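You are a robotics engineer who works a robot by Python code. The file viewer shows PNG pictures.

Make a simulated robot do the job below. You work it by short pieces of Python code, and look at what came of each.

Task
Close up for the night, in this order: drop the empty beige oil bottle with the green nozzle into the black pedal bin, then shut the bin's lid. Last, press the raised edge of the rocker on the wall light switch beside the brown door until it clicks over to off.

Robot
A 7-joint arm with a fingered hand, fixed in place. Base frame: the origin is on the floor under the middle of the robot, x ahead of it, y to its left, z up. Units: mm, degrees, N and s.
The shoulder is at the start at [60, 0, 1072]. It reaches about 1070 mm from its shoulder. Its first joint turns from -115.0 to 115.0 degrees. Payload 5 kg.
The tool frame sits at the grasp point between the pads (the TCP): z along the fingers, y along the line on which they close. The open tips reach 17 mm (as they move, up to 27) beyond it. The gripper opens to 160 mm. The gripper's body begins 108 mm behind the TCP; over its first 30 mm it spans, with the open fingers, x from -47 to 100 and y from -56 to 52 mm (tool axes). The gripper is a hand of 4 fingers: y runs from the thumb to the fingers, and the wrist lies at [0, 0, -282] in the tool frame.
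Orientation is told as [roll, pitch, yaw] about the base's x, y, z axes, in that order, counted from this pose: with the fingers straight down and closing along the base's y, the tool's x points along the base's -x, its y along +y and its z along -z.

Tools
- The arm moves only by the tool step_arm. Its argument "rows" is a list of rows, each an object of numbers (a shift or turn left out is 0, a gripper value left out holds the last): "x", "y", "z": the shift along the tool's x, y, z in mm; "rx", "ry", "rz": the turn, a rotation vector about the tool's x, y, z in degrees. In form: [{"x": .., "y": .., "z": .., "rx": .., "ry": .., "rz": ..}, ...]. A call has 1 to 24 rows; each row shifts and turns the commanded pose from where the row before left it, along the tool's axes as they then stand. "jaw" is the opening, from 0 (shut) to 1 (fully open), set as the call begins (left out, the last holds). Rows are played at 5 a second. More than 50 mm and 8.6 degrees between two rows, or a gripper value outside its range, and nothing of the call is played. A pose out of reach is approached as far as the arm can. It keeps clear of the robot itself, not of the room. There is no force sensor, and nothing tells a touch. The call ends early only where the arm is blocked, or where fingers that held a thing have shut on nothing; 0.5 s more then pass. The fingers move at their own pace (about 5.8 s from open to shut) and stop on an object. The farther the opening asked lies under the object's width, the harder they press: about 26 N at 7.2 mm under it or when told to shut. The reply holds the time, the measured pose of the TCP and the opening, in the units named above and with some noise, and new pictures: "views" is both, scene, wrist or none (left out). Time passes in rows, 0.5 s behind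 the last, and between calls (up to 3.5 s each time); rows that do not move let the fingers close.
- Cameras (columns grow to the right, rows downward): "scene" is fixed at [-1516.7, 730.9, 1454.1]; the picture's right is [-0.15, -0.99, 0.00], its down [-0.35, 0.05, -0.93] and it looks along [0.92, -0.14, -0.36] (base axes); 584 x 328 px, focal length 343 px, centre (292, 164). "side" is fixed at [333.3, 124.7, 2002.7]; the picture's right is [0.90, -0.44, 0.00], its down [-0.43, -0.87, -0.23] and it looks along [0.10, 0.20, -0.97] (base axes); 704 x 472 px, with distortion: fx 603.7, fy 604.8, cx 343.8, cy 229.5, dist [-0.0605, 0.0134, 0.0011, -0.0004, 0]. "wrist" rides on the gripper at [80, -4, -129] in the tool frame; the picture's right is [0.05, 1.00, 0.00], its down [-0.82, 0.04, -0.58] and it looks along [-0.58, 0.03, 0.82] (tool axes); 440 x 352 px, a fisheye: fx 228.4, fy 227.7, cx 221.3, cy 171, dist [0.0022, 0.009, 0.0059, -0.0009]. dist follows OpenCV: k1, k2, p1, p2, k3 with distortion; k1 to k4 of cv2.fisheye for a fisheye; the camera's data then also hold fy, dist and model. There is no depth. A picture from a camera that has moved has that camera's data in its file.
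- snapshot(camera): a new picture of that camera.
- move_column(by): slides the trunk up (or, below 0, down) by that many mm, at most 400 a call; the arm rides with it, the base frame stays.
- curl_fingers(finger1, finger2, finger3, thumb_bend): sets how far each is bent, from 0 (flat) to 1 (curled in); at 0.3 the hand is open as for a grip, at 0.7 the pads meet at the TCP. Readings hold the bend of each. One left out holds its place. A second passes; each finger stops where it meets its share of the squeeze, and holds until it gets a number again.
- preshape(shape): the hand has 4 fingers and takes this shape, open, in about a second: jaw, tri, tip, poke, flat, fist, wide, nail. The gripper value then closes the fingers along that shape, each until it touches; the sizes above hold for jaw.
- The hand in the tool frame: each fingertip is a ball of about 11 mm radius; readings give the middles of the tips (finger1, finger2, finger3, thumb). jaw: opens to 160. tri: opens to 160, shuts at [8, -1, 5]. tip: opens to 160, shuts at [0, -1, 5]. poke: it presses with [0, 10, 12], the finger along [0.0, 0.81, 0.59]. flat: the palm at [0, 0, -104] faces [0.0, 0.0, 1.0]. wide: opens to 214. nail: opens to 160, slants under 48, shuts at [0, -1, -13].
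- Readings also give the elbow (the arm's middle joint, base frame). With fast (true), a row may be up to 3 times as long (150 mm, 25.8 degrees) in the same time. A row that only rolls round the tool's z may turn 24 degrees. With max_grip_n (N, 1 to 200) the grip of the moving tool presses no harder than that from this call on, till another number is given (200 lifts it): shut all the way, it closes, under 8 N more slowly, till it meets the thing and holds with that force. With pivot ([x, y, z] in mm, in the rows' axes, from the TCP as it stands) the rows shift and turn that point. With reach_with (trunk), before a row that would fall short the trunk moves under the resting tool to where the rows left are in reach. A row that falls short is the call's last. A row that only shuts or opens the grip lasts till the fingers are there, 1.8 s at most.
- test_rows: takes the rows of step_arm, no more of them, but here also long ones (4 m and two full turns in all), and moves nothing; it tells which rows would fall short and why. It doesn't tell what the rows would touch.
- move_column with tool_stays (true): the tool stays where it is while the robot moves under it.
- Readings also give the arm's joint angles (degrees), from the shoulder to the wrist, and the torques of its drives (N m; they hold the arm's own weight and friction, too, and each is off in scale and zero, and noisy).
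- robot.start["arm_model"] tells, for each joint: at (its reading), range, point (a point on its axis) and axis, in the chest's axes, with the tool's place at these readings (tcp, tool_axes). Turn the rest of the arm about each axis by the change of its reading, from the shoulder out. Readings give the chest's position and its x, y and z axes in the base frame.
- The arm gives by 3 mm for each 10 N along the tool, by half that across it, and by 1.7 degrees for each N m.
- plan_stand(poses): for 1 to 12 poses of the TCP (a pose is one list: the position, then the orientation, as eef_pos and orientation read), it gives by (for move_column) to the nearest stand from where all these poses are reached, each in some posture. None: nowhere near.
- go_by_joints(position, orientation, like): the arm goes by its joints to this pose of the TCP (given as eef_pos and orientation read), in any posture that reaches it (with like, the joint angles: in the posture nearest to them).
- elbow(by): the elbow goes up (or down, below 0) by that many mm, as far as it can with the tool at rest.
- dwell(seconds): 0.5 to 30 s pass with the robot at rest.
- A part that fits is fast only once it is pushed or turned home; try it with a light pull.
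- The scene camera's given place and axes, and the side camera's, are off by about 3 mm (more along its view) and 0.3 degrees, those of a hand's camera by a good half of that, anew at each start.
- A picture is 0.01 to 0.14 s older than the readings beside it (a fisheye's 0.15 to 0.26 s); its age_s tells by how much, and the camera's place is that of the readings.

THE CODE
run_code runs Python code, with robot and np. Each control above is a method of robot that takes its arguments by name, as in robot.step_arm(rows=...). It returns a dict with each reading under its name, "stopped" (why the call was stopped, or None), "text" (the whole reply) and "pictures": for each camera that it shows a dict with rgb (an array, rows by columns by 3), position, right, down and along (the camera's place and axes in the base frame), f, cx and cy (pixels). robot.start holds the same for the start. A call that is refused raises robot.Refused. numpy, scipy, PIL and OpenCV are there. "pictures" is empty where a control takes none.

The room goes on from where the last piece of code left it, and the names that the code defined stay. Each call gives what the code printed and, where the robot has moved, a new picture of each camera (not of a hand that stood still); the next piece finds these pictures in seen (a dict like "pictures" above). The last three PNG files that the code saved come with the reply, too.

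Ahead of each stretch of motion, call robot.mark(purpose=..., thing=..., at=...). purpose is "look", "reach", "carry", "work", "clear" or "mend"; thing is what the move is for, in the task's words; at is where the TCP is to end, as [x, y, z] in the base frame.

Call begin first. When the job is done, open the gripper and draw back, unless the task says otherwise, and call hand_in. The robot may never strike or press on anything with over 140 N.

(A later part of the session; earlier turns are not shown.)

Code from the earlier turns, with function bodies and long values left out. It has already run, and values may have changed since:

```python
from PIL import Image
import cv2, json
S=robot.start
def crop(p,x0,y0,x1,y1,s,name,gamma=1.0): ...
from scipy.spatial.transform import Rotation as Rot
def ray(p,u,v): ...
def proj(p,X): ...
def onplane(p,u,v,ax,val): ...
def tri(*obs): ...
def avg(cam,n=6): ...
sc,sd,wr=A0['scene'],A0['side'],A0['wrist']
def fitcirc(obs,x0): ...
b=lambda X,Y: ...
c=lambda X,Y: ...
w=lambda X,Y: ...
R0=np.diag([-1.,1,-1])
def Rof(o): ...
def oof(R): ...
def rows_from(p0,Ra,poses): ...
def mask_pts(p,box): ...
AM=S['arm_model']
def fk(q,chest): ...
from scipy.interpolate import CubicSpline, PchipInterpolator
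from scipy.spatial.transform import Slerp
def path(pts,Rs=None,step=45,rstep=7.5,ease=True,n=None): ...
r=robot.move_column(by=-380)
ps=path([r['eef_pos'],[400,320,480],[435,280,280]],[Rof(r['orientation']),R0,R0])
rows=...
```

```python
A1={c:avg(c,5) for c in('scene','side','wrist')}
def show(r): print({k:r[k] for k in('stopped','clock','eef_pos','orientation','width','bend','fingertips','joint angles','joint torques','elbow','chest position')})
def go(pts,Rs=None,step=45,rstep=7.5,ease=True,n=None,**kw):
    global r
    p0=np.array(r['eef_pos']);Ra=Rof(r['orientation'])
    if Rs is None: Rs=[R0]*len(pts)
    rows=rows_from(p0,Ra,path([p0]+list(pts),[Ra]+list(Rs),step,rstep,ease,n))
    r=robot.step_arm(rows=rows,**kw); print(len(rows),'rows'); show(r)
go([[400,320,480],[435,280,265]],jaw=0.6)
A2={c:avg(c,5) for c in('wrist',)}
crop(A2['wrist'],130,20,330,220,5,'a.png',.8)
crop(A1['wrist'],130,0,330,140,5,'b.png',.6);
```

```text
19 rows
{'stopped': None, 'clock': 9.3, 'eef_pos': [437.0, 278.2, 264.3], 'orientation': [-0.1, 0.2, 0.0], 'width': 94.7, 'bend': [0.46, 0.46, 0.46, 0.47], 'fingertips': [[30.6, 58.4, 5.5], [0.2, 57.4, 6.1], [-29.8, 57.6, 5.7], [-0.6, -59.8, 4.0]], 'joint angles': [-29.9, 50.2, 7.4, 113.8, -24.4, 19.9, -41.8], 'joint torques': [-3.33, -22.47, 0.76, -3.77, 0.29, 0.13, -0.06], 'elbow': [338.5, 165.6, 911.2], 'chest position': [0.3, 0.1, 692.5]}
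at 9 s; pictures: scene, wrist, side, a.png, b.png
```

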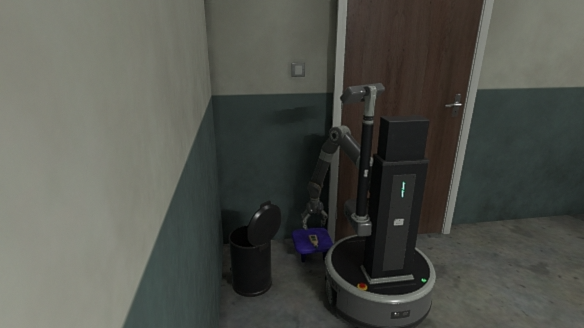

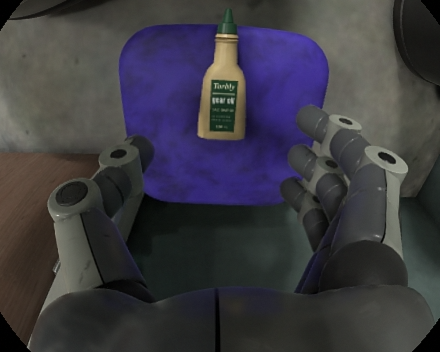

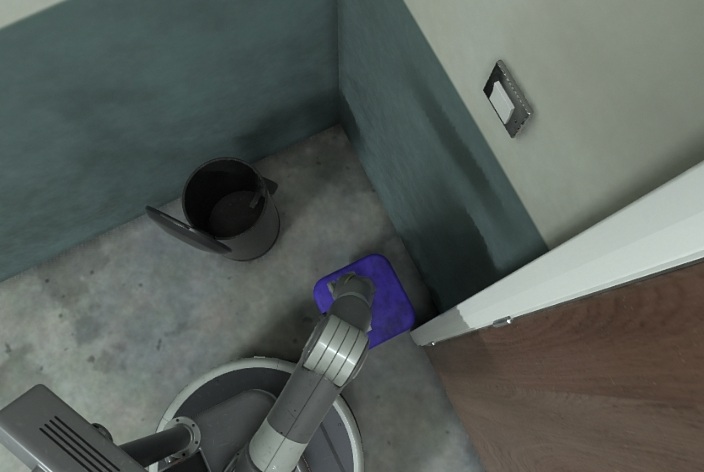

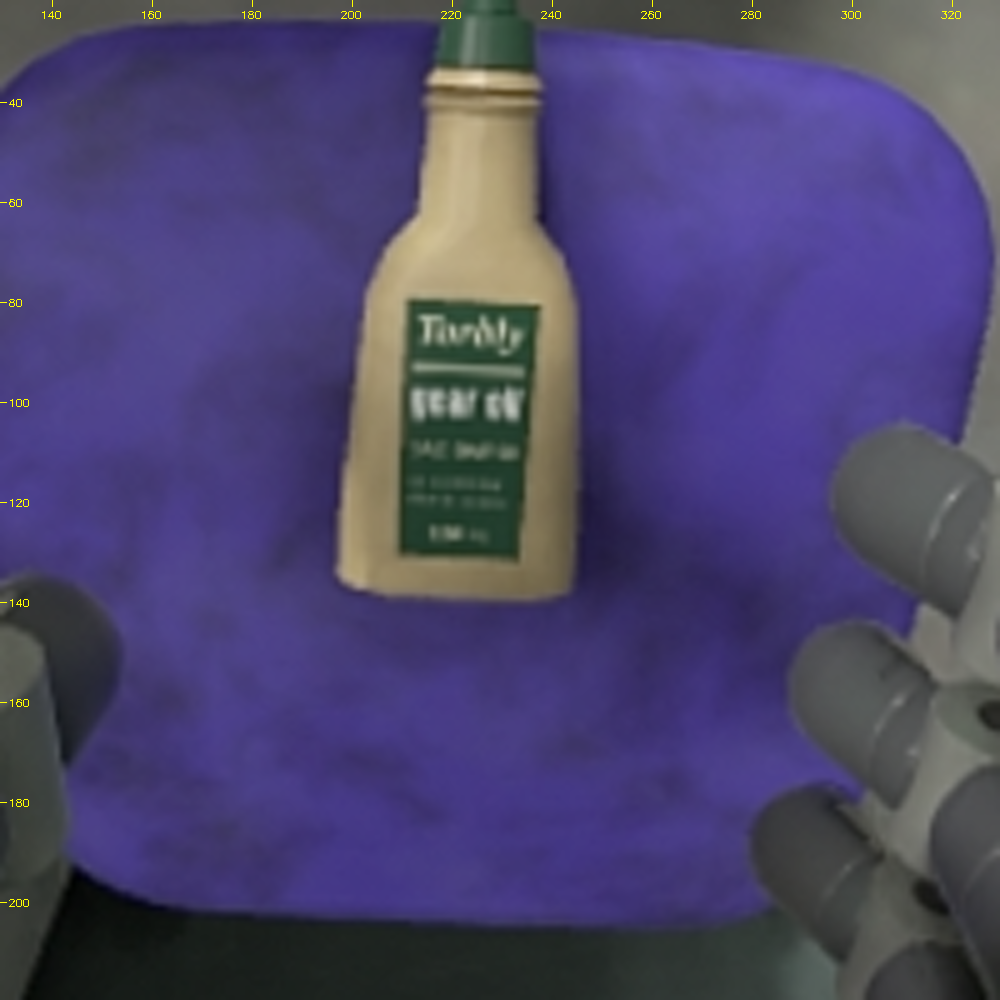

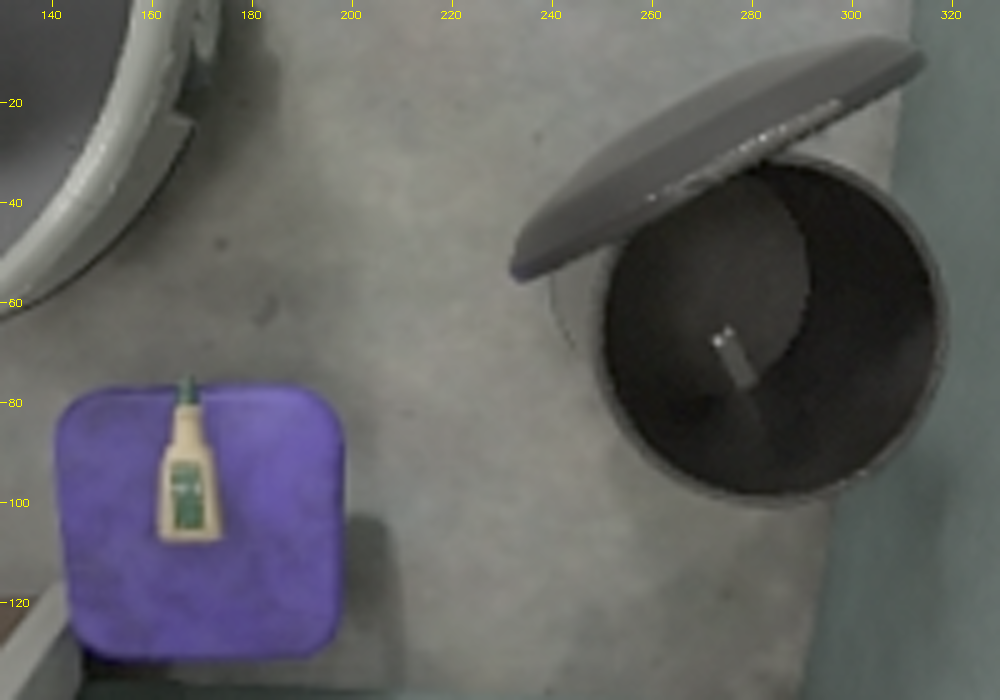

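```python
w2=A2['wrist'];w1=A1['wrist']
a=lambda X,Y:(130+X/5-.5,20+Y/5-.5)
s7=lambda X,Y:(300+X/7-.5,240+Y/7-.5)
lab=[(a(408,298),s7(319,538)),(a(540,305),s7(289,486)),(a(518,559),s7(412,425)),(a(399,555),s7(439,480))]
for z in(145,150,155,160,165):
    W=np.array([onplane(w2,*l[0],2,z) for l in lab]);D=np.array([onplane(sd,*l[1],2,z) for l in lab])
    print(z,'label',W.mean(0),D.mean(0),'len',(W[2:,0].mean()-W[:2,0].mean()).round(1),(D[2:,0].mean()-D[:2,0].mean()).round(1), 'scene',onplane(sc,312.7,237.6,2,z))
for z in (135,140,145):
    print(z,[onplane(w2,*a(*q),2,z).round(1) for q in((337,578),(575,588),(365,300),(579,310),(483,68))],onplane(w2,229,8,2,z))
for z in (110,115,120,125,130,135,140):
    o=[]
    for nm,p,box in (('side',sd,(300,240,430,370)),('w1',w1,(135,70,205,138)),('w2',w2,(110,15,340,215))):
        q=np.array([onplane(p,u,v,2,z) for u,v in mask_pts(p,box)[::3]])
        print(z,nm,q.min(0)[:2],q.max(0)[:2],np.ptp(q,axis=0)[:2])
```

```text
145 label [441.72 281.18 145.  ] [435.01 276.4  145.  ] len 62.2 59.3 scene [457.15 284.59 145.  ]
150 label [440.02 281.07 150.  ] [434.74 275.99 150.  ] len 60.9 59.1 scene [449.61 286.3  150.  ]
155 label [438.32 280.95 155.  ] [434.46 275.58 155.  ] len 59.6 59.0 scene [442.07 288.   155.  ]
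160 label [436.62 280.84 160.  ] [434.19 275.18 160.  ] len 58.4 58.8 scene [434.53 289.71 160.  ]
165 label [434.92 280.73 165.  ] [433.92 274.77 165.  ] len 57.1 58.7 scene [427.   291.41 165.  ]
135 [array([484.7, 251.2, 135. ]), array([484.5, 310.9, 135. ]), array([413.6, 257.1, 135. ]), array([413.3, 305.2, 135. ]), array([359.6, 280.5, 135. ])] [331.46 282.02 135.  ]
140 [array([482.2, 251.6, 140. ]), array([482. , 310.3, 140. ]), array([412.5, 257.4, 140. ]), array([412.3, 304.7, 140. ]), array([359.6, 280.4, 140. ])] [331.97 281.89 140.  ]
145 [array([479.7, 252.1, 145. ]), array([479.5, 309.6, 145. ]), array([411.4, 257.8, 145. ]), array([411.2, 304.1, 145. ]), array([359.5, 280.3, 145. ])] [332.48 281.77 145.  ]
110 side [342.91 142.78] [610.59 409.46] [267.68 266.68]
110 w1 [343.96 142.69] [616.18 410.39] [272.22 267.7 ]
110 w2 [348.24 144.54] [625.17 417.36] [276.93 272.82]
115 side [342.89 142.73] [609.86 408.71] [266.98 265.98]
115 w1 [342.93 144.48] [613.76 410.82] [270.83 266.34]
115 w2 [348.41 146.87] [620.43 414.85] [272.02 267.98]
120 side [342.86 142.68] [609.13 407.96] [266.27 265.28]
120 w1 [341.91 146.28] [611.35 411.25] [269.44 264.97]
120 w2 [348.58 149.19] [615.69 412.34] [267.11 263.15]
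125 side [342.84 142.63] [608.4  407.21] [265.56 264.57]
125 w1 [340.88 148.07] [608.93 411.68] [268.05 263.61]
125 w2 [348.75 151.52] [610.95 409.82] [262.2  258.31]
130 side [342.81 142.59] [607.66 406.45] [264.85 263.87]
130 w1 [339.85 149.87] [606.52 412.11] [266.66 262.24]
130 w2 [348.91 153.84] [606.2  407.31] [257.29 253.47]
135 side [342.78 142.54] [606.93 405.7 ] [264.15 263.16]
135 w1 [338.83 151.66] [604.1  412.54] [265.28 260.87]
135 w2 [349.08 156.17] [601.46 404.8 ] [252.38 248.63]
140 side [342.76 142.49] [606.2  404.95] [263.44 262.46]
140 w1 [337.8  153.46] [601.69 412.97] [263.89 259.51]
140 w2 [349.25 158.49] [596.72 402.29] [247.47 243.8 ]
at 9 s; pictures: none, as the robot has not moved
```

```python
robot.mark(purpose='reach',thing='beige oil bottle with the green nozzle',at=[440,281,149])
go([[440,281.5,149]],step=28,jaw=0.52)
r=robot.step_arm(rows=[{}],jaw=0.0,max_grip_n=15); show(r)
```

```text
6 rows
{'stopped': None, 'clock': 10.8, 'eef_pos': [440.1, 282.8, 150.9], 'orientation': [0.3, -0.2, 0.2], 'width': 83.4, 'bend': [0.49, 0.49, 0.49, 0.49], 'fingertips': [[30.1, 51.7, 6.1], [0.1, 52.5, 6.3], [-30.1, 52.5, 5.7], [0.0, -53.6, 4.4]], 'joint angles': [-33.1, 66.1, 3.9, 104.7, -23.8, 10.9, -37.3], 'joint torques': [-3.19, -22.59, 0.64, -2.16, 0.11, 0.03, -0.14], 'elbow': [367.8, 204.0, 813.1], 'chest position': [0.2, 0.0, 692.7]}
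{'stopped': None, 'clock': 13.6, 'eef_pos': [440.5, 283.0, 151.2], 'orientation': [0.4, -0.5, -0.1], 'width': 44.9, 'bend': [0.61, 0.61, 0.6, 0.57], 'fingertips': [[29.8, 28.1, 5.8], [0.1, 29.2, 5.0], [-30.2, 30.1, 6.0], [0.7, -38.7, 4.3]], 'joint angles': [-33.3, 66.1, 3.8, 104.6, -23.8, 11.0, -37.2], 'joint torques': [-3.66, -21.41, -0.06, -1.76, 0.25, 0.22, -0.03], 'elbow': [369.3, 203.5, 811.1], 'chest position': [0.2, 0.1, 692.5]}
at 14 s; pictures: scene, wrist, side
```

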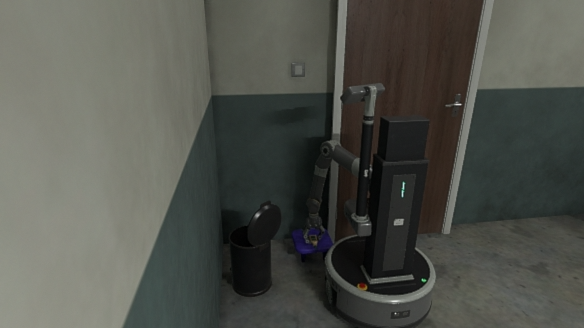

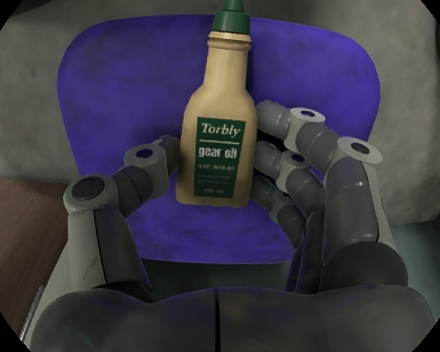

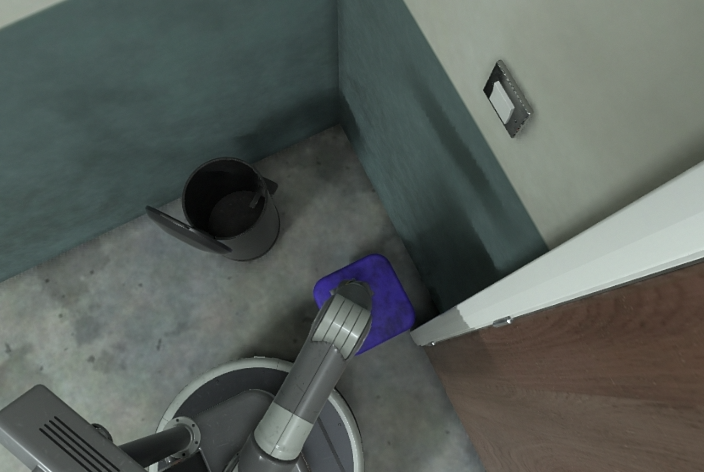

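```python
w_1=lambda X,Y:(130+X/5-.5,Y/5-.5)
print(fitcirc([(sd,[b(580,101),b(312,370),b(400,184),b(750,170),b(827,350),b(560,598),b(740,530),b(350,500)]),(sc,[c(114,380),c(240,286),c(280,468),c(170,443),c(160,317)]),(w1,[w_1(949,320),w_1(780,507),w_1(594,325),w_1(800,152),w_1(660,465),w_1(900,447),w_1(900,202)])],[240,700,340,122]))
robot.mark(purpose='carry',thing='beige oil bottle with the green nozzle',at=[274,710,325])
go([[440,285,235]],step=25,n=5)
```

```text
(array([238.15, 706.54, 340.91, 123.17]), array([0. , 0.1, 1.8, 0.6, 0.4, 0.1, 0.6, 1. , 1.1, 0.4, 0.3, 0.2, 0.7,
       0.5, 0.7, 1.2, 0.5, 0.6, 0.2, 0.4]))
5 rows
{'stopped': None, 'clock': 15.1, 'eef_pos': [441.3, 286.8, 232.6], 'orientation': [0.0, 0.1, 0.1], 'width': 44.8, 'bend': [0.61, 0.61, 0.6, 0.57], 'fingertips': [[29.8, 28.1, 5.8], [0.1, 29.2, 5.0], [-30.2, 30.1, 6.0], [0.7, -38.7, 4.3]], 'joint angles': [-32.0, 54.9, 5.7, 110.5, -22.2, 17.9, -42.2], 'joint torques': [-2.34, -23.17, 1.17, -3.73, 0.17, 0.21, -0.17], 'elbow': [346.1, 180.7, 880.3], 'chest position': [0.4, 0.2, 692.9]}
at 15 s; pictures: scene, wrist, side
```

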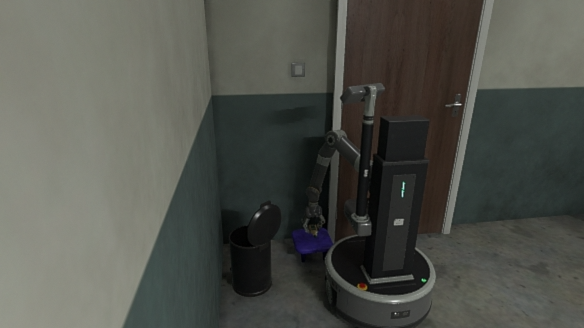

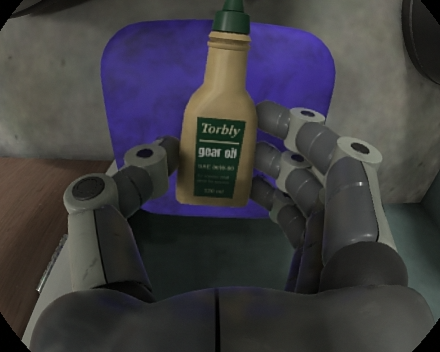

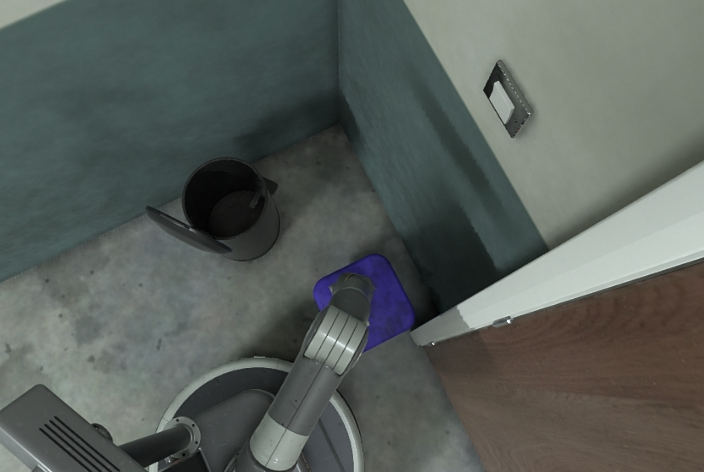

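```python
go([[435,400,370],[385,600,420],[300,690,412],[274,708,385]],step=40)
```

```text
16 rows
{'stopped': None, 'clock': 18.8, 'eef_pos': [272.4, 709.0, 384.1], 'orientation': [-0.1, 0.0, 0.1], 'width': 45.0, 'bend': [0.61, 0.61, 0.6, 0.57], 'fingertips': [[29.8, 28.1, 5.8], [0.1, 29.2, 5.0], [-30.2, 30.1, 6.0], [0.7, -38.7, 4.3]], 'joint angles': [-68.9, 67.4, 10.4, 49.8, -31.8, 75.2, -33.3], 'joint torques': [-2.72, -31.66, 1.76, -9.78, 0.29, 0.11, -0.06], 'elbow': [186.0, 351.5, 805.6], 'chest position': [-0.4, 0.1, 693.1]}
at 19 s; pictures: scene, wrist, side
```

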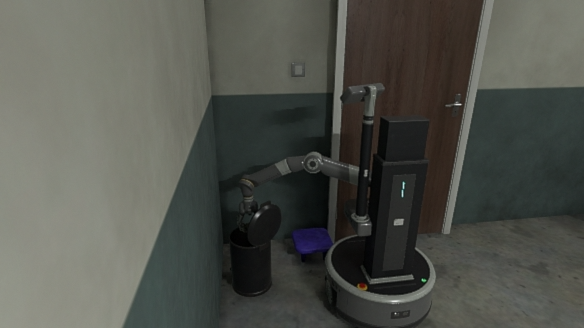

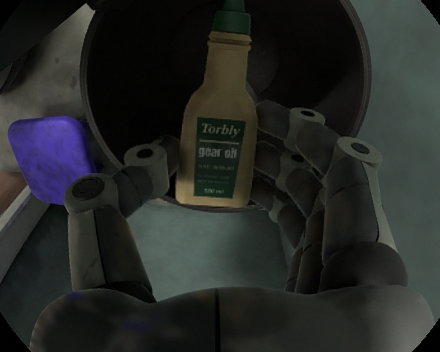

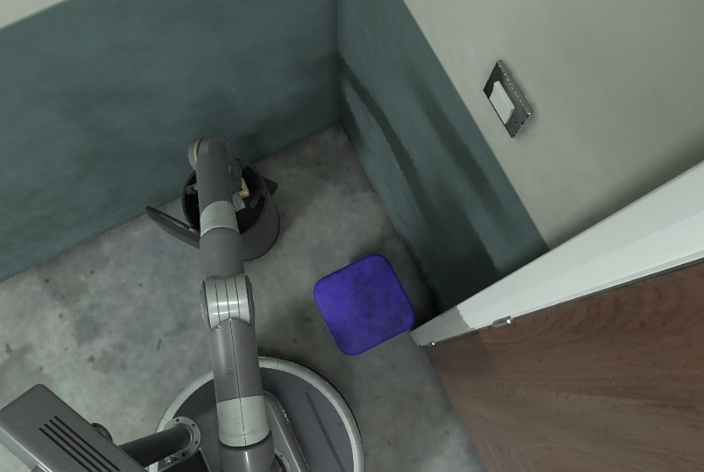

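```python
A3={c_:avg(c_,4) for c_ in('wrist','scene')}
w3=A3['wrist']
def overlay(p,curves,name,box=None,s=2,gamma=.6):
    H,W=p['rgb'].shape[:2]; box=box or (0,0,W,H)
    im=crop(p,*box,s,name,gamma)
    for C in curves:
        for u,v in proj(p,C):
            if np.isfinite(u) and abs(u)<3000 and abs(v)<3000: cv2.circle(im,(int((u-box[0]+.5)*s),int((v-box[1]+.5)*s)),1,(255,0,0),-1)
    Image.fromarray(im).save(name)
t=np.linspace(0,2*np.pi,90)
BC=np.array([238.5,706.5,341.]);rim=BC+123*np.stack([np.cos(t),np.sin(t),0*t],1)
ph=np.radians(38.5);fw=np.array([np.cos(ph),np.sin(ph),0]);sdv=np.array([-fw[1],fw[0],0]);up=np.array([0,0,1.])
HG=BC-126*fw+[0,0,2]
def lid(ang,h=0,rad=125):
    an=np.radians(ang);e=np.cos(an)*fw+np.sin(an)*up;n=-np.sin(an)*fw+np.cos(an)*up
    return HG+126*e+h*n+rad*(np.outer(np.cos(t),e)+np.outer(np.sin(t),sdv))
overlay(w3,[rim,lid(93)],'a.png',s=2)
overlay(A3['scene'],[rim,lid(93)],'b.png',(215,140,345,305),6)
overlay(w1,[rim,lid(93),lid(93,20,110),lid(93,28,30)],'c.png',(220,0,330,110),8)
pts,_=fk(r['joint angles'],np.array(r['chest position']))
seg=np.array([pts[4]+(pts[5]-pts[4])*u for u in np.linspace(0,1,30)])
print(np.min(np.linalg.norm(seg[:,None]-lid(93,0,140)[None],axis=2)),np.min(np.linalg.norm((seg-[0,0,55])[:,None]-lid(93,0,140)[None],axis=2)))
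```

```text
150.07187208571222 111.55211746054974
at 19 s; pictures: a.png, b.png, c.png
```

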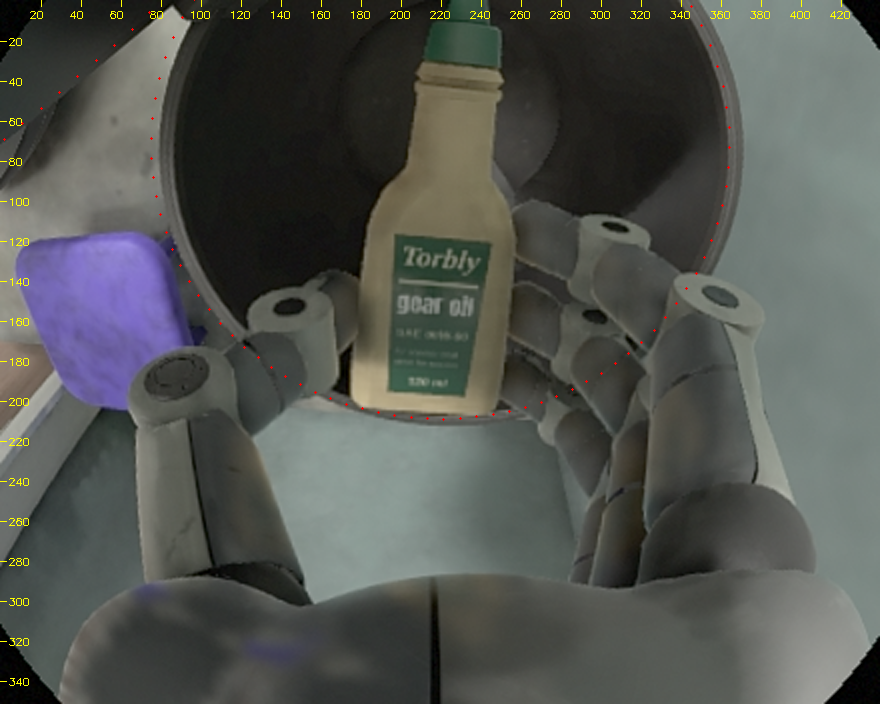

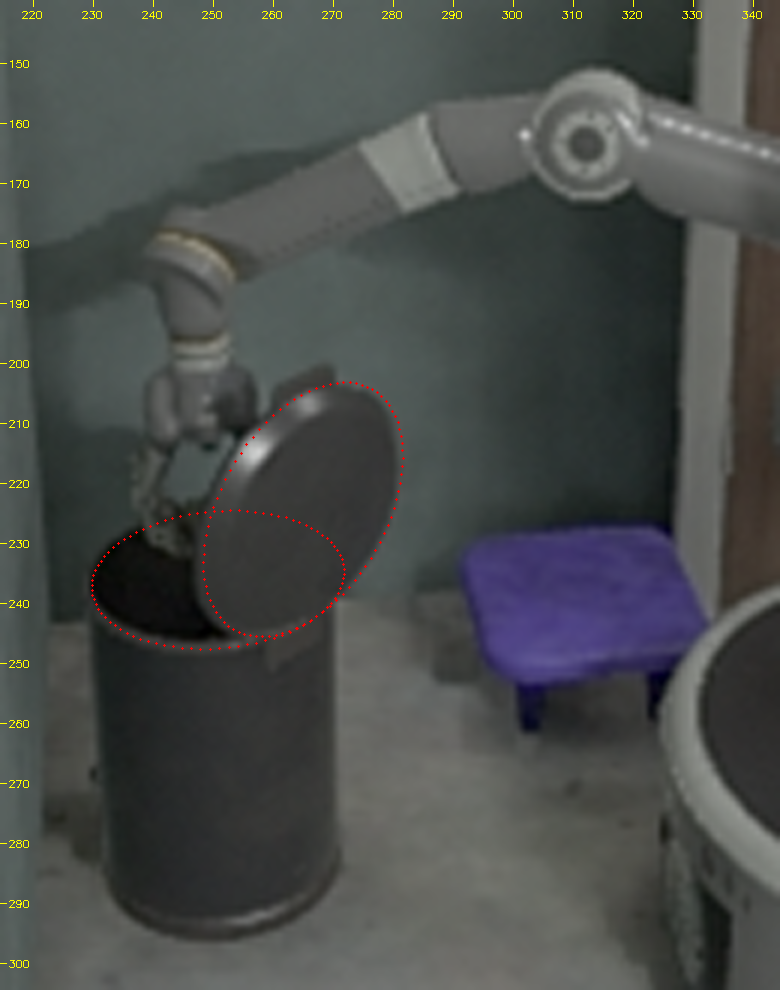

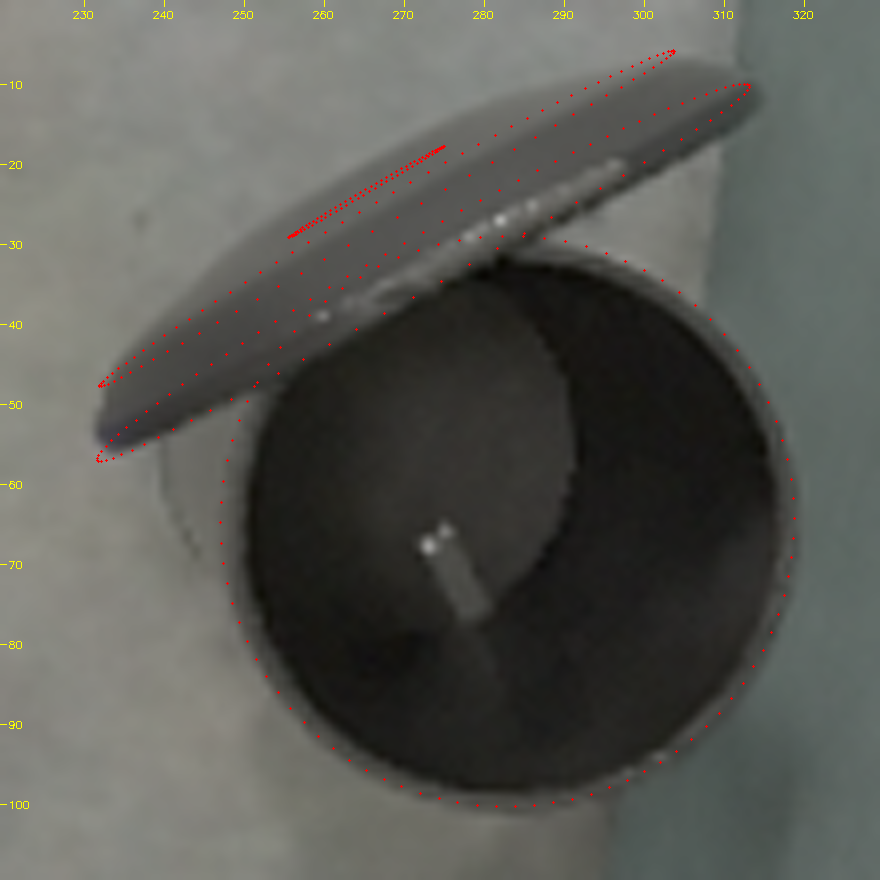

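```python
robot.mark(purpose='carry',thing='beige oil bottle with the green nozzle',at=[273,712,328])
go([[273,712,328]],step=25,n=4)
robot.mark(purpose='clear',thing='beige oil bottle with the green nozzle',at=[273,712,328])
r=robot.step_arm(rows=[{}],jaw=0.48); show(r)
```

```text
4 rows
{'stopped': None, 'clock': 20.0, 'eef_pos': [272.7, 710.1, 326.3], 'orientation': [0.0, 0.1, 0.1], 'width': 45.0, 'bend': [0.61, 0.61, 0.6, 0.57], 'fingertips': [[29.8, 28.1, 5.8], [0.1, 29.2, 5.0], [-30.2, 30.1, 6.0], [0.7, -38.7, 4.3]], 'joint angles': [-69.1, 73.2, 10.4, 46.8, -31.2, 71.6, -32.1], 'joint torques': [-2.76, -32.68, 1.85, -9.46, 0.3, 0.11, -0.09], 'elbow': [188.6, 358.9, 766.7], 'chest position': [-0.4, 0.1, 693.0]}
{'stopped': None, 'clock': 21.4, 'eef_pos': [272.8, 710.2, 326.1], 'orientation': [0.0, 0.1, 0.1], 'width': 76.3, 'bend': [0.51, 0.51, 0.51, 0.51], 'fingertips': [[29.2, 47.9, 5.9], [0.3, 47.8, 6.4], [-30.3, 49.2, 5.8], [0.4, -50.5, 4.2]], 'joint angles': [-69.1, 73.3, 10.5, 46.8, -31.2, 71.6, -32.1], 'joint torques': [-3.23, -32.15, 1.56, -9.87, 0.22, 0.13, -0.14], 'elbow': [188.6, 358.9, 766.7], 'chest position': [-0.4, 0.2, 693.0]}
at 21 s; pictures: scene, wrist, side
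```

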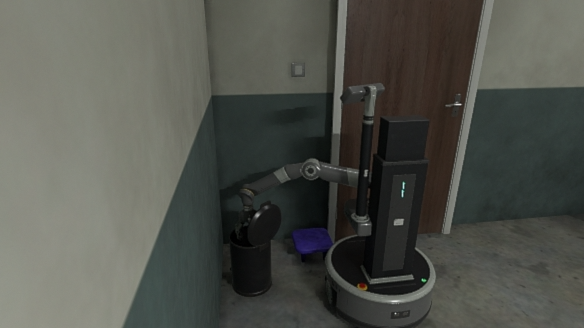

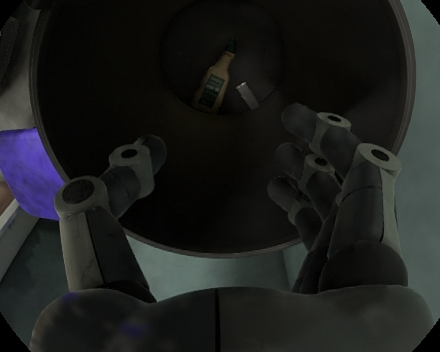

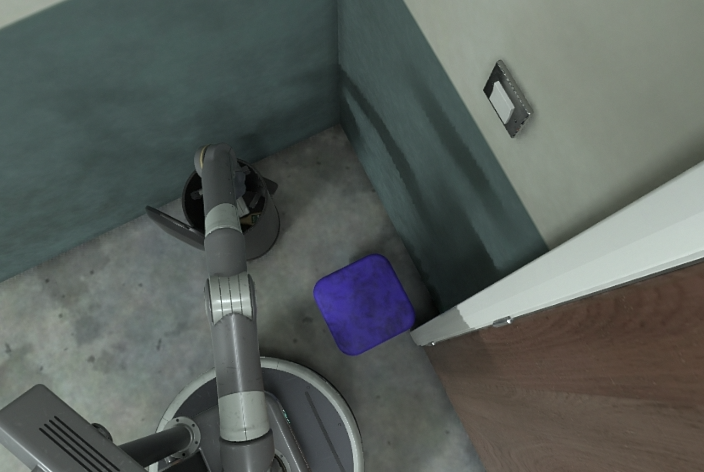

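```python
w4=avg('wrist',3)
print(fitcirc([(w4,[(29,66),(416,70),(222,259),(380,158),(404,5),(40,5),(60,172)]),(w3,[(79.5,72),(371.5,70),(222,212),(91,122),(352,2),(362,122)])],[240,710,340,122]))
BC=np.array([240,712,342.]);ph=np.radians(36.5);fw=np.array([np.cos(ph),np.sin(ph),0]);sdv=np.array([-fw[1],fw[0],0]);HG=BC-126*fw+[0,0,2]
RL=Rof([0,0,36.5])
def lidtcp(th,rad=214,h=36):
    an=np.radians(th);e=np.cos(an)*fw+np.sin(an)*up;n=-np.sin(an)*fw+np.cos(an)*up
    return HG+rad*e+h*n-30*fw-15*sdv+6*up
L=lambda f,s,z:np.r_[(HG+f*fw+s*sdv)[:2],z]
wp=[[264,703,470],L(100,-15,610),L(-10,-15,668),L(-92,-15,635),L(-105,-15,565)]
wR=[Rof([0,0,8]),Rof([0,0,22]),Rof([0,0,32]),RL,RL]
ps=path([r['eef_pos']]+wp,[Rof(r['orientation'])]+wR,step=38)
lidpts=np.vstack([lid(93,0,128),lid(93,20,112),lid(93,30,70),lid(93,36,20),[HG+272*(np.cos(np.radians(93))*fw+up)+s*sdv for s in np.linspace(-40,40,9)]])
hand=np.array([[x,y,z] for x in(-30,0,30) for y,z in((19,6),(45,-20),(55,-50),(45,-100))]+[[0,-21,4],[0,-48,-22],[0,-55,-50]]+[[x,y,z] for x in(-40,30,95) for y in(-45,0,45) for z in(-115,-150)])
for q,Q in ps: print(q,round(np.min(np.linalg.norm((q+hand@Q.T)[:,None]-lidpts[None],axis=2))-11))
print(robot.test_rows(rows=rows_from(r['eef_pos'],Rof(r['orientation']),ps+[(lidtcp(a_),RL) for a_ in(80,60,30)]+[(lidtcp(0,180,42),RL)]))['text'])
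```

```text
(array([238.01, 710.22, 338.42, 126.84]), array([ 0.6,  0.9,  5.2, 10.3,  1.1,  1.7,  1.2,  3. ,  1.7,  2.3,  3.9,
        0.4,  2.3]))
[272.67 709.95 341.2 ] 79
[271.72 708.99 371.38] 77
[269.43 707.1  409.03] 56
[266.27 704.68 446.59] 40
[262.4  701.95 484.06] 35
[256.47 698.85 521.22] 34
[248.09 694.83 557.81] 54
[236.31 688.96 593.17] 83
[217.76 677.86 623.79] 66
[193.19 659.82 645.96] 40
[165.99 639.01 661.74] 30
[136.43 616.7  667.89] 35
[106.82 594.79 660.1 ] 28
[ 79.77 574.77 643.32] 34
[ 66.94 565.28 610.  ] 34
[ 63.64 562.84 580.1 ] 32
[ 63.23 562.54 565.  ] 30
every row is in reach
fingertips at the last pose, as now bent (base frame): [[216.0, 736.0, 387.0], [240.0, 754.0, 387.0], [264.0, 772.0, 387.0], [299.0, 674.0, 389.0]]
at 21 s; pictures: scene, wrist, side
```

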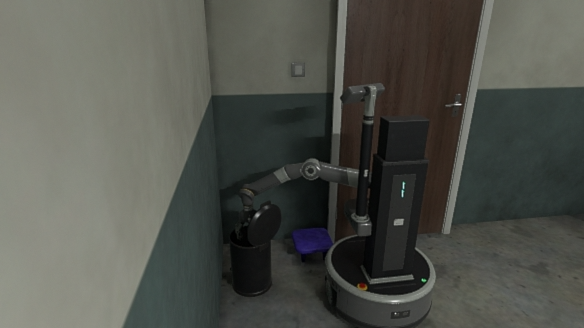

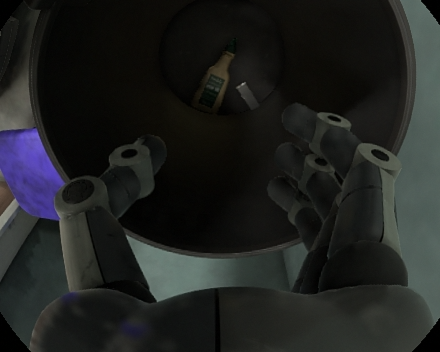

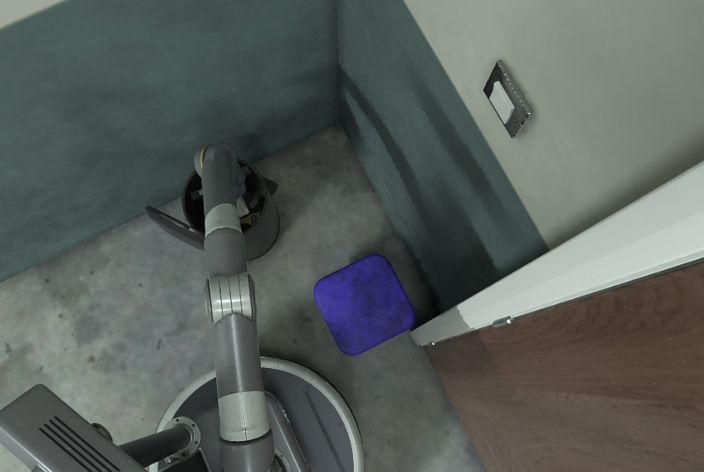

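```python
wp=[[270,707,470],L(105,-15,615),L(-10,-15,674),L(-95,-15,640),L(-106,-15,565)]
robot.mark(purpose='reach',thing="the bin's lid",at=[round(float(v)) for v in wp[-1]])
go(wp,wR,step=38,jaw=0.1)
```

```text
18 rows
{'stopped': None, 'clock': 25.5, 'eef_pos': [62.8, 562.7, 567.7], 'orientation': [-0.3, 0.2, 36.0], 'width': 16.2, 'bend': [0.66, 0.66, 0.66, 0.66], 'fingertips': [[30.5, 18.2, 6.1], [0.3, 19.1, 7.1], [-30.8, 19.4, 7.4], [-0.2, -21.1, 3.8]], 'joint angles': [-75.3, 27.8, 19.0, 94.9, -29.5, 69.8, -47.7], 'joint torques': [-3.42, -20.46, 2.44, -9.68, 0.2, 0.15, -0.08], 'elbow': [102.7, 211.2, 1014.5], 'chest position': [-0.4, 0.1, 692.9]}
at 25 s; pictures: scene, wrist, side
```

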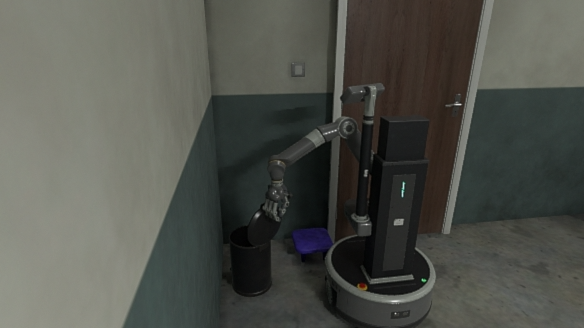

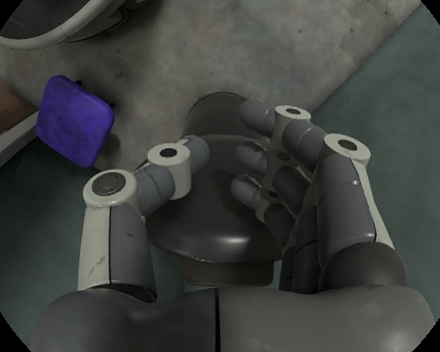

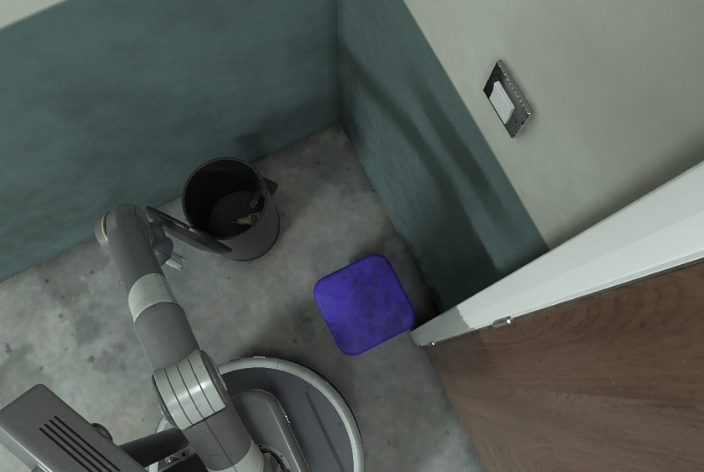

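```python
wp=[lidtcp(a_) for a_ in(93,80,65)];print(wp)
robot.mark(purpose='work',thing="the bin's lid",at=[round(float(v)) for v in wp[-1]])
go(wp,[RL]*3,step=16,views='both')
crop(r['pictures']['scene'],215,140,345,305,5,'a.png',.6);
```

```text
[array([ 85.62, 579.1 , 561.82]), array([124.89, 608.17, 567.  ]), array([169.99, 641.54, 559.16])]
11 rows
{'stopped': None, 'clock': 28.0, 'eef_pos': [169.7, 642.6, 559.0], 'orientation': [0.0, 0.0, 36.5], 'width': 16.2, 'bend': [0.66, 0.66, 0.66, 0.66], 'fingertips': [[30.5, 18.2, 6.1], [0.3, 19.1, 7.1], [-30.8, 19.4, 7.4], [-0.2, -21.1, 3.8]], 'joint angles': [-70.0, 40.4, 16.6, 74.8, -33.9, 78.3, -61.1], 'joint torques': [-3.56, -25.97, 2.69, -9.65, 0.31, 0.11, -0.08], 'elbow': [145.7, 266.9, 963.8], 'chest position': [-0.4, 0.1, 692.8]}
at 29 s; pictures: scene, wrist, side, a.png
```

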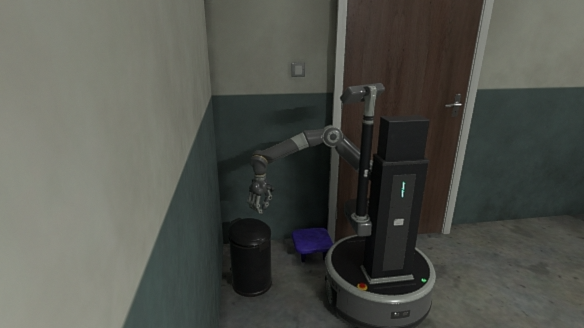

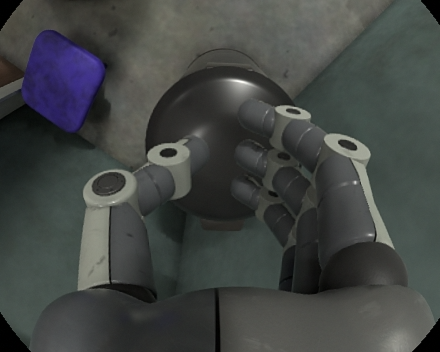

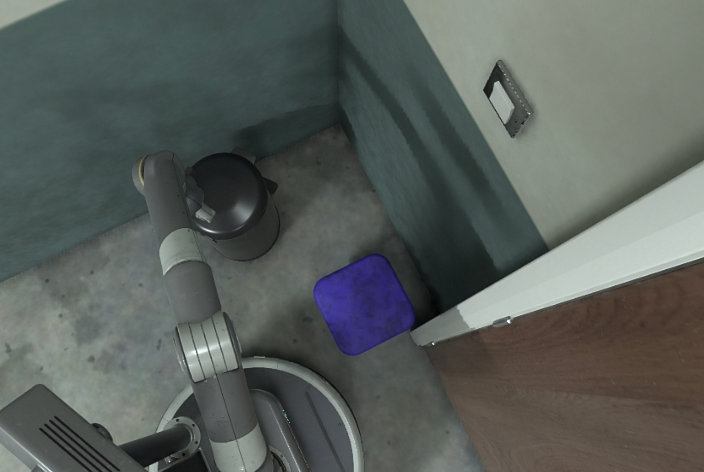

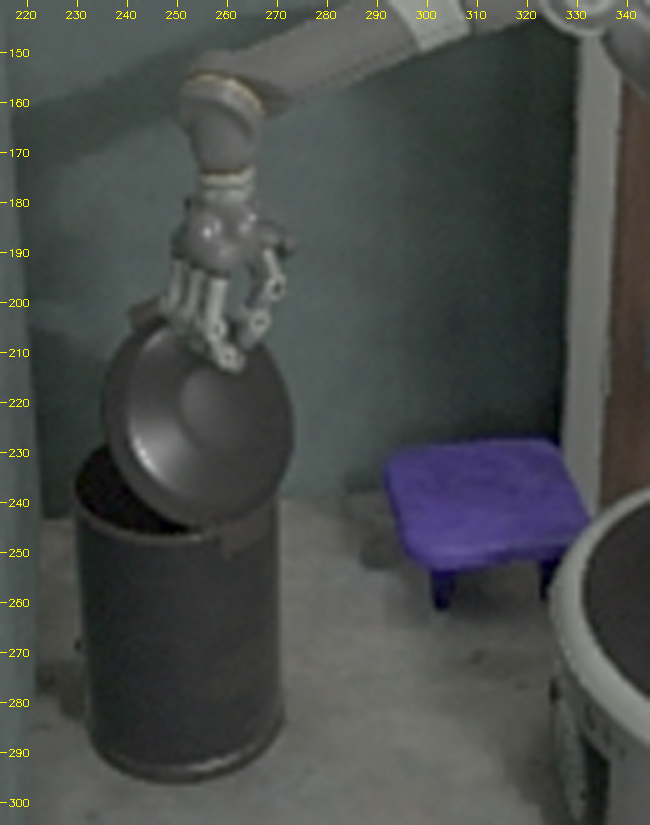

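```python
A5={c_:avg(c_,4) for c_ in('scene','side','wrist')}
overlay(A5['scene'],[],'a.png',(215,190,295,305),8,.55)
overlay(A5['side'],[lid(0)],'b.png',(160,135,300,275),6,.55)
for o in ([0,-90,0],[0,-80,0],[0,-75,0]):
  for dz in (0,380):
    RS=Rof(o)
    tgt=np.array([664,352,1262.-dz]);pre=tgt-[110,0,0]
    ps=path([r['eef_pos'],pre],[Rof(r['orientation']),RS])
    print(o,dz,len(ps),robot.test_rows(rows=rows_from(r['eef_pos'],Rof(r['orientation']),ps+[(tgt,RS)]))['text'])
```

```text
[0, -90, 0] 0 21 every row is in reach
fingertips at the last pose, as now bent (base frame): [[671.0, 373.0, 1230.0], [672.0, 372.0, 1260.0], [672.0, 372.0, 1290.0], [669.0, 332.0, 1260.0]]
[0, -90, 0] 380 15 every row is in reach
fingertips at the last pose, as now bent (base frame): [[671.0, 374.0, 850.0], [672.0, 374.0, 880.0], [672.0, 374.0, 910.0], [669.0, 334.0, 880.0]]
[0, -80, 0] 0 21 every row is in reach
fingertips at the last pose, as now bent (base frame): [[666.0, 372.0, 1230.0], [672.0, 372.0, 1259.0], [677.0, 372.0, 1288.0], [669.0, 332.0, 1259.0]]
[0, -80, 0] 380 15 every row is in reach
fingertips at the last pose, as now bent (base frame): [[666.0, 374.0, 850.0], [672.0, 374.0, 879.0], [677.0, 374.0, 909.0], [669.0, 334.0, 880.0]]
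[0, -75, 0] 0 21 would fall short: row 22 (row 22: the arm is stretched; short by 49.0 mm and 0.0 degrees; the last pose is in reach with the trunk moved by 100.0 mm; with reach_with the robot looks for a place from which the rows are in reach)
fingertips at the last pose, as now bent (base frame): [[663.0, 372.0, 1230.0], [671.0, 372.0, 1259.0], [679.0, 372.0, 1288.0], [669.0, 332.0, 1260.0]]
[0, -75, 0] 380 15 every row is in reach
fingertips at the last pose, as now bent (base frame): [[663.0, 373.0, 850.0], [672.0, 373.0, 878.0], [680.0, 373.0, 907.0], [669.0, 333.0, 879.0]]
at 29 s; pictures: scene, wrist, side, a.png, b.png
```

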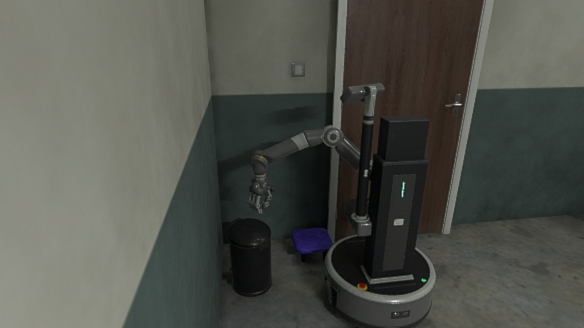

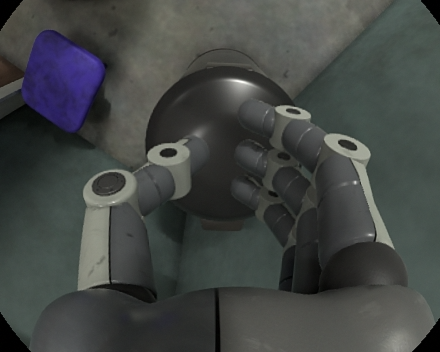

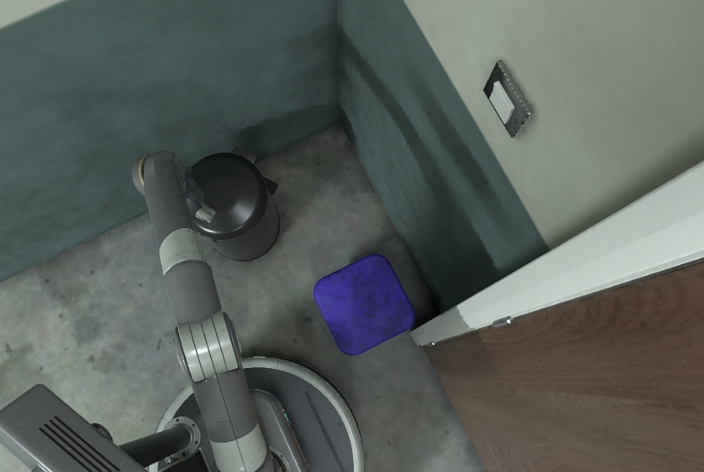

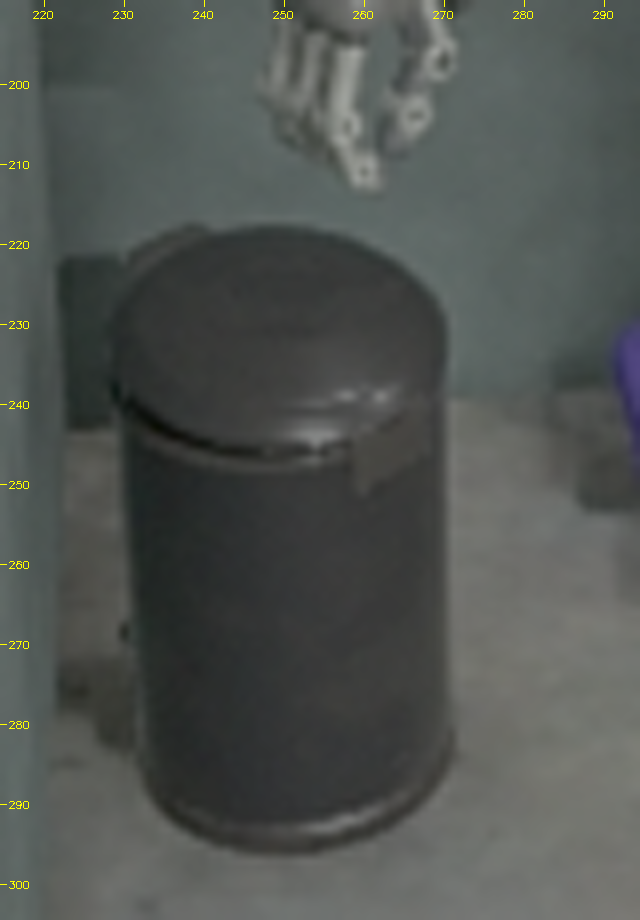

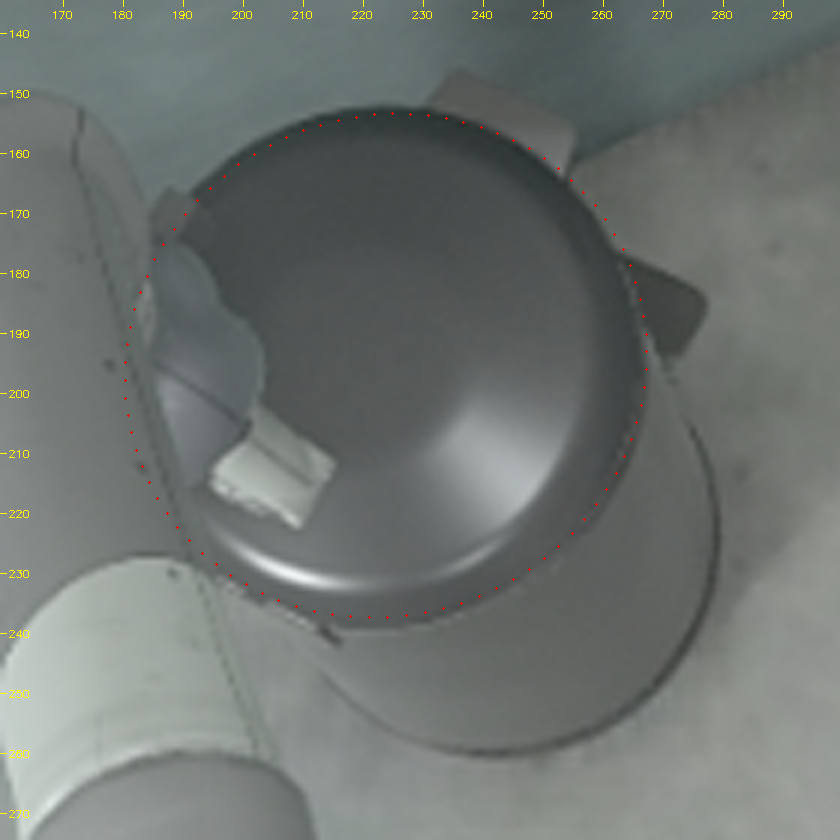

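```python
print('tab',tri((A5['scene'],215+165/8-.5,190+238/8-.5),(A5['side'],160+520/6-.5,135+96/6-.5),(A5['wrist'],222,230)))
robot.mark(purpose='reach',thing='rocker on the wall light switch',at=[660,352,1262])
r=robot.preshape(shape='poke'); show(r); print(r['text'])
A6={c_:avg(c_,4) for c_ in('scene','side','wrist')}
overlay(A6['scene'],[],'a.png',(215,190,295,305),8,.55)
overlay(A6['side'],[lid(0)],'b.png',(160,135,300,275),6,.55)
```

```text
tab (array([353.51, 793.83, 402.64]), [9.1, 11.3, 15.7])
{'stopped': None, 'clock': 30.2, 'eef_pos': [169.5, 642.7, 558.8], 'orientation': [0.0, -0.1, 36.5], 'width': 0.0, 'bend': [0.81, 0.77, 0.81, 0.91], 'fingertips': [[30.0, 12.0, -37.6], [0.0, 19.0, -34.4], [-30.5, 12.2, -37.7], [-0.3, 3.2, 0.8]], 'joint angles': [-70.0, 40.4, 16.6, 74.9, -33.9, 78.2, -61.0], 'joint torques': [-3.33, -25.36, 2.22, -9.78, 0.23, 0.13, -0.12], 'elbow': [145.5, 267.6, 963.9], 'chest position': [-0.4, 0.1, 692.8]}
clock: 30.2
eef_pos: [169.5, 642.7, 558.8]
orientation: [0.0, -0.1, 36.5]
width: 0.0
shape: poke
bend: [0.81, 0.77, 0.81, 0.91]
fingertips: [[30.0, 12.0, -37.6], [0.0, 19.0, -34.4], [-30.5, 12.2, -37.7], [-0.3, 3.2, 0.8]]
joint angles: [-70.0, 40.4, 16.6, 74.9, -33.9, 78.2, -61.0]
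joint torques: [-3.33, -25.36, 2.22, -9.78, 0.23, 0.13, -0.12]
elbow: [145.5, 267.6, 963.9]
trunk travel left (down, up): [-301.0, 689.0]
chest position: [-0.4, 0.1, 692.8]
chest axes: [[1.0, 0.0, 0.0], [0.0, 1.0, -0.0003], [0.0, 0.0003, 1.0]]
at 30 s; pictures: scene, wrist, side, a.png, b.png
```

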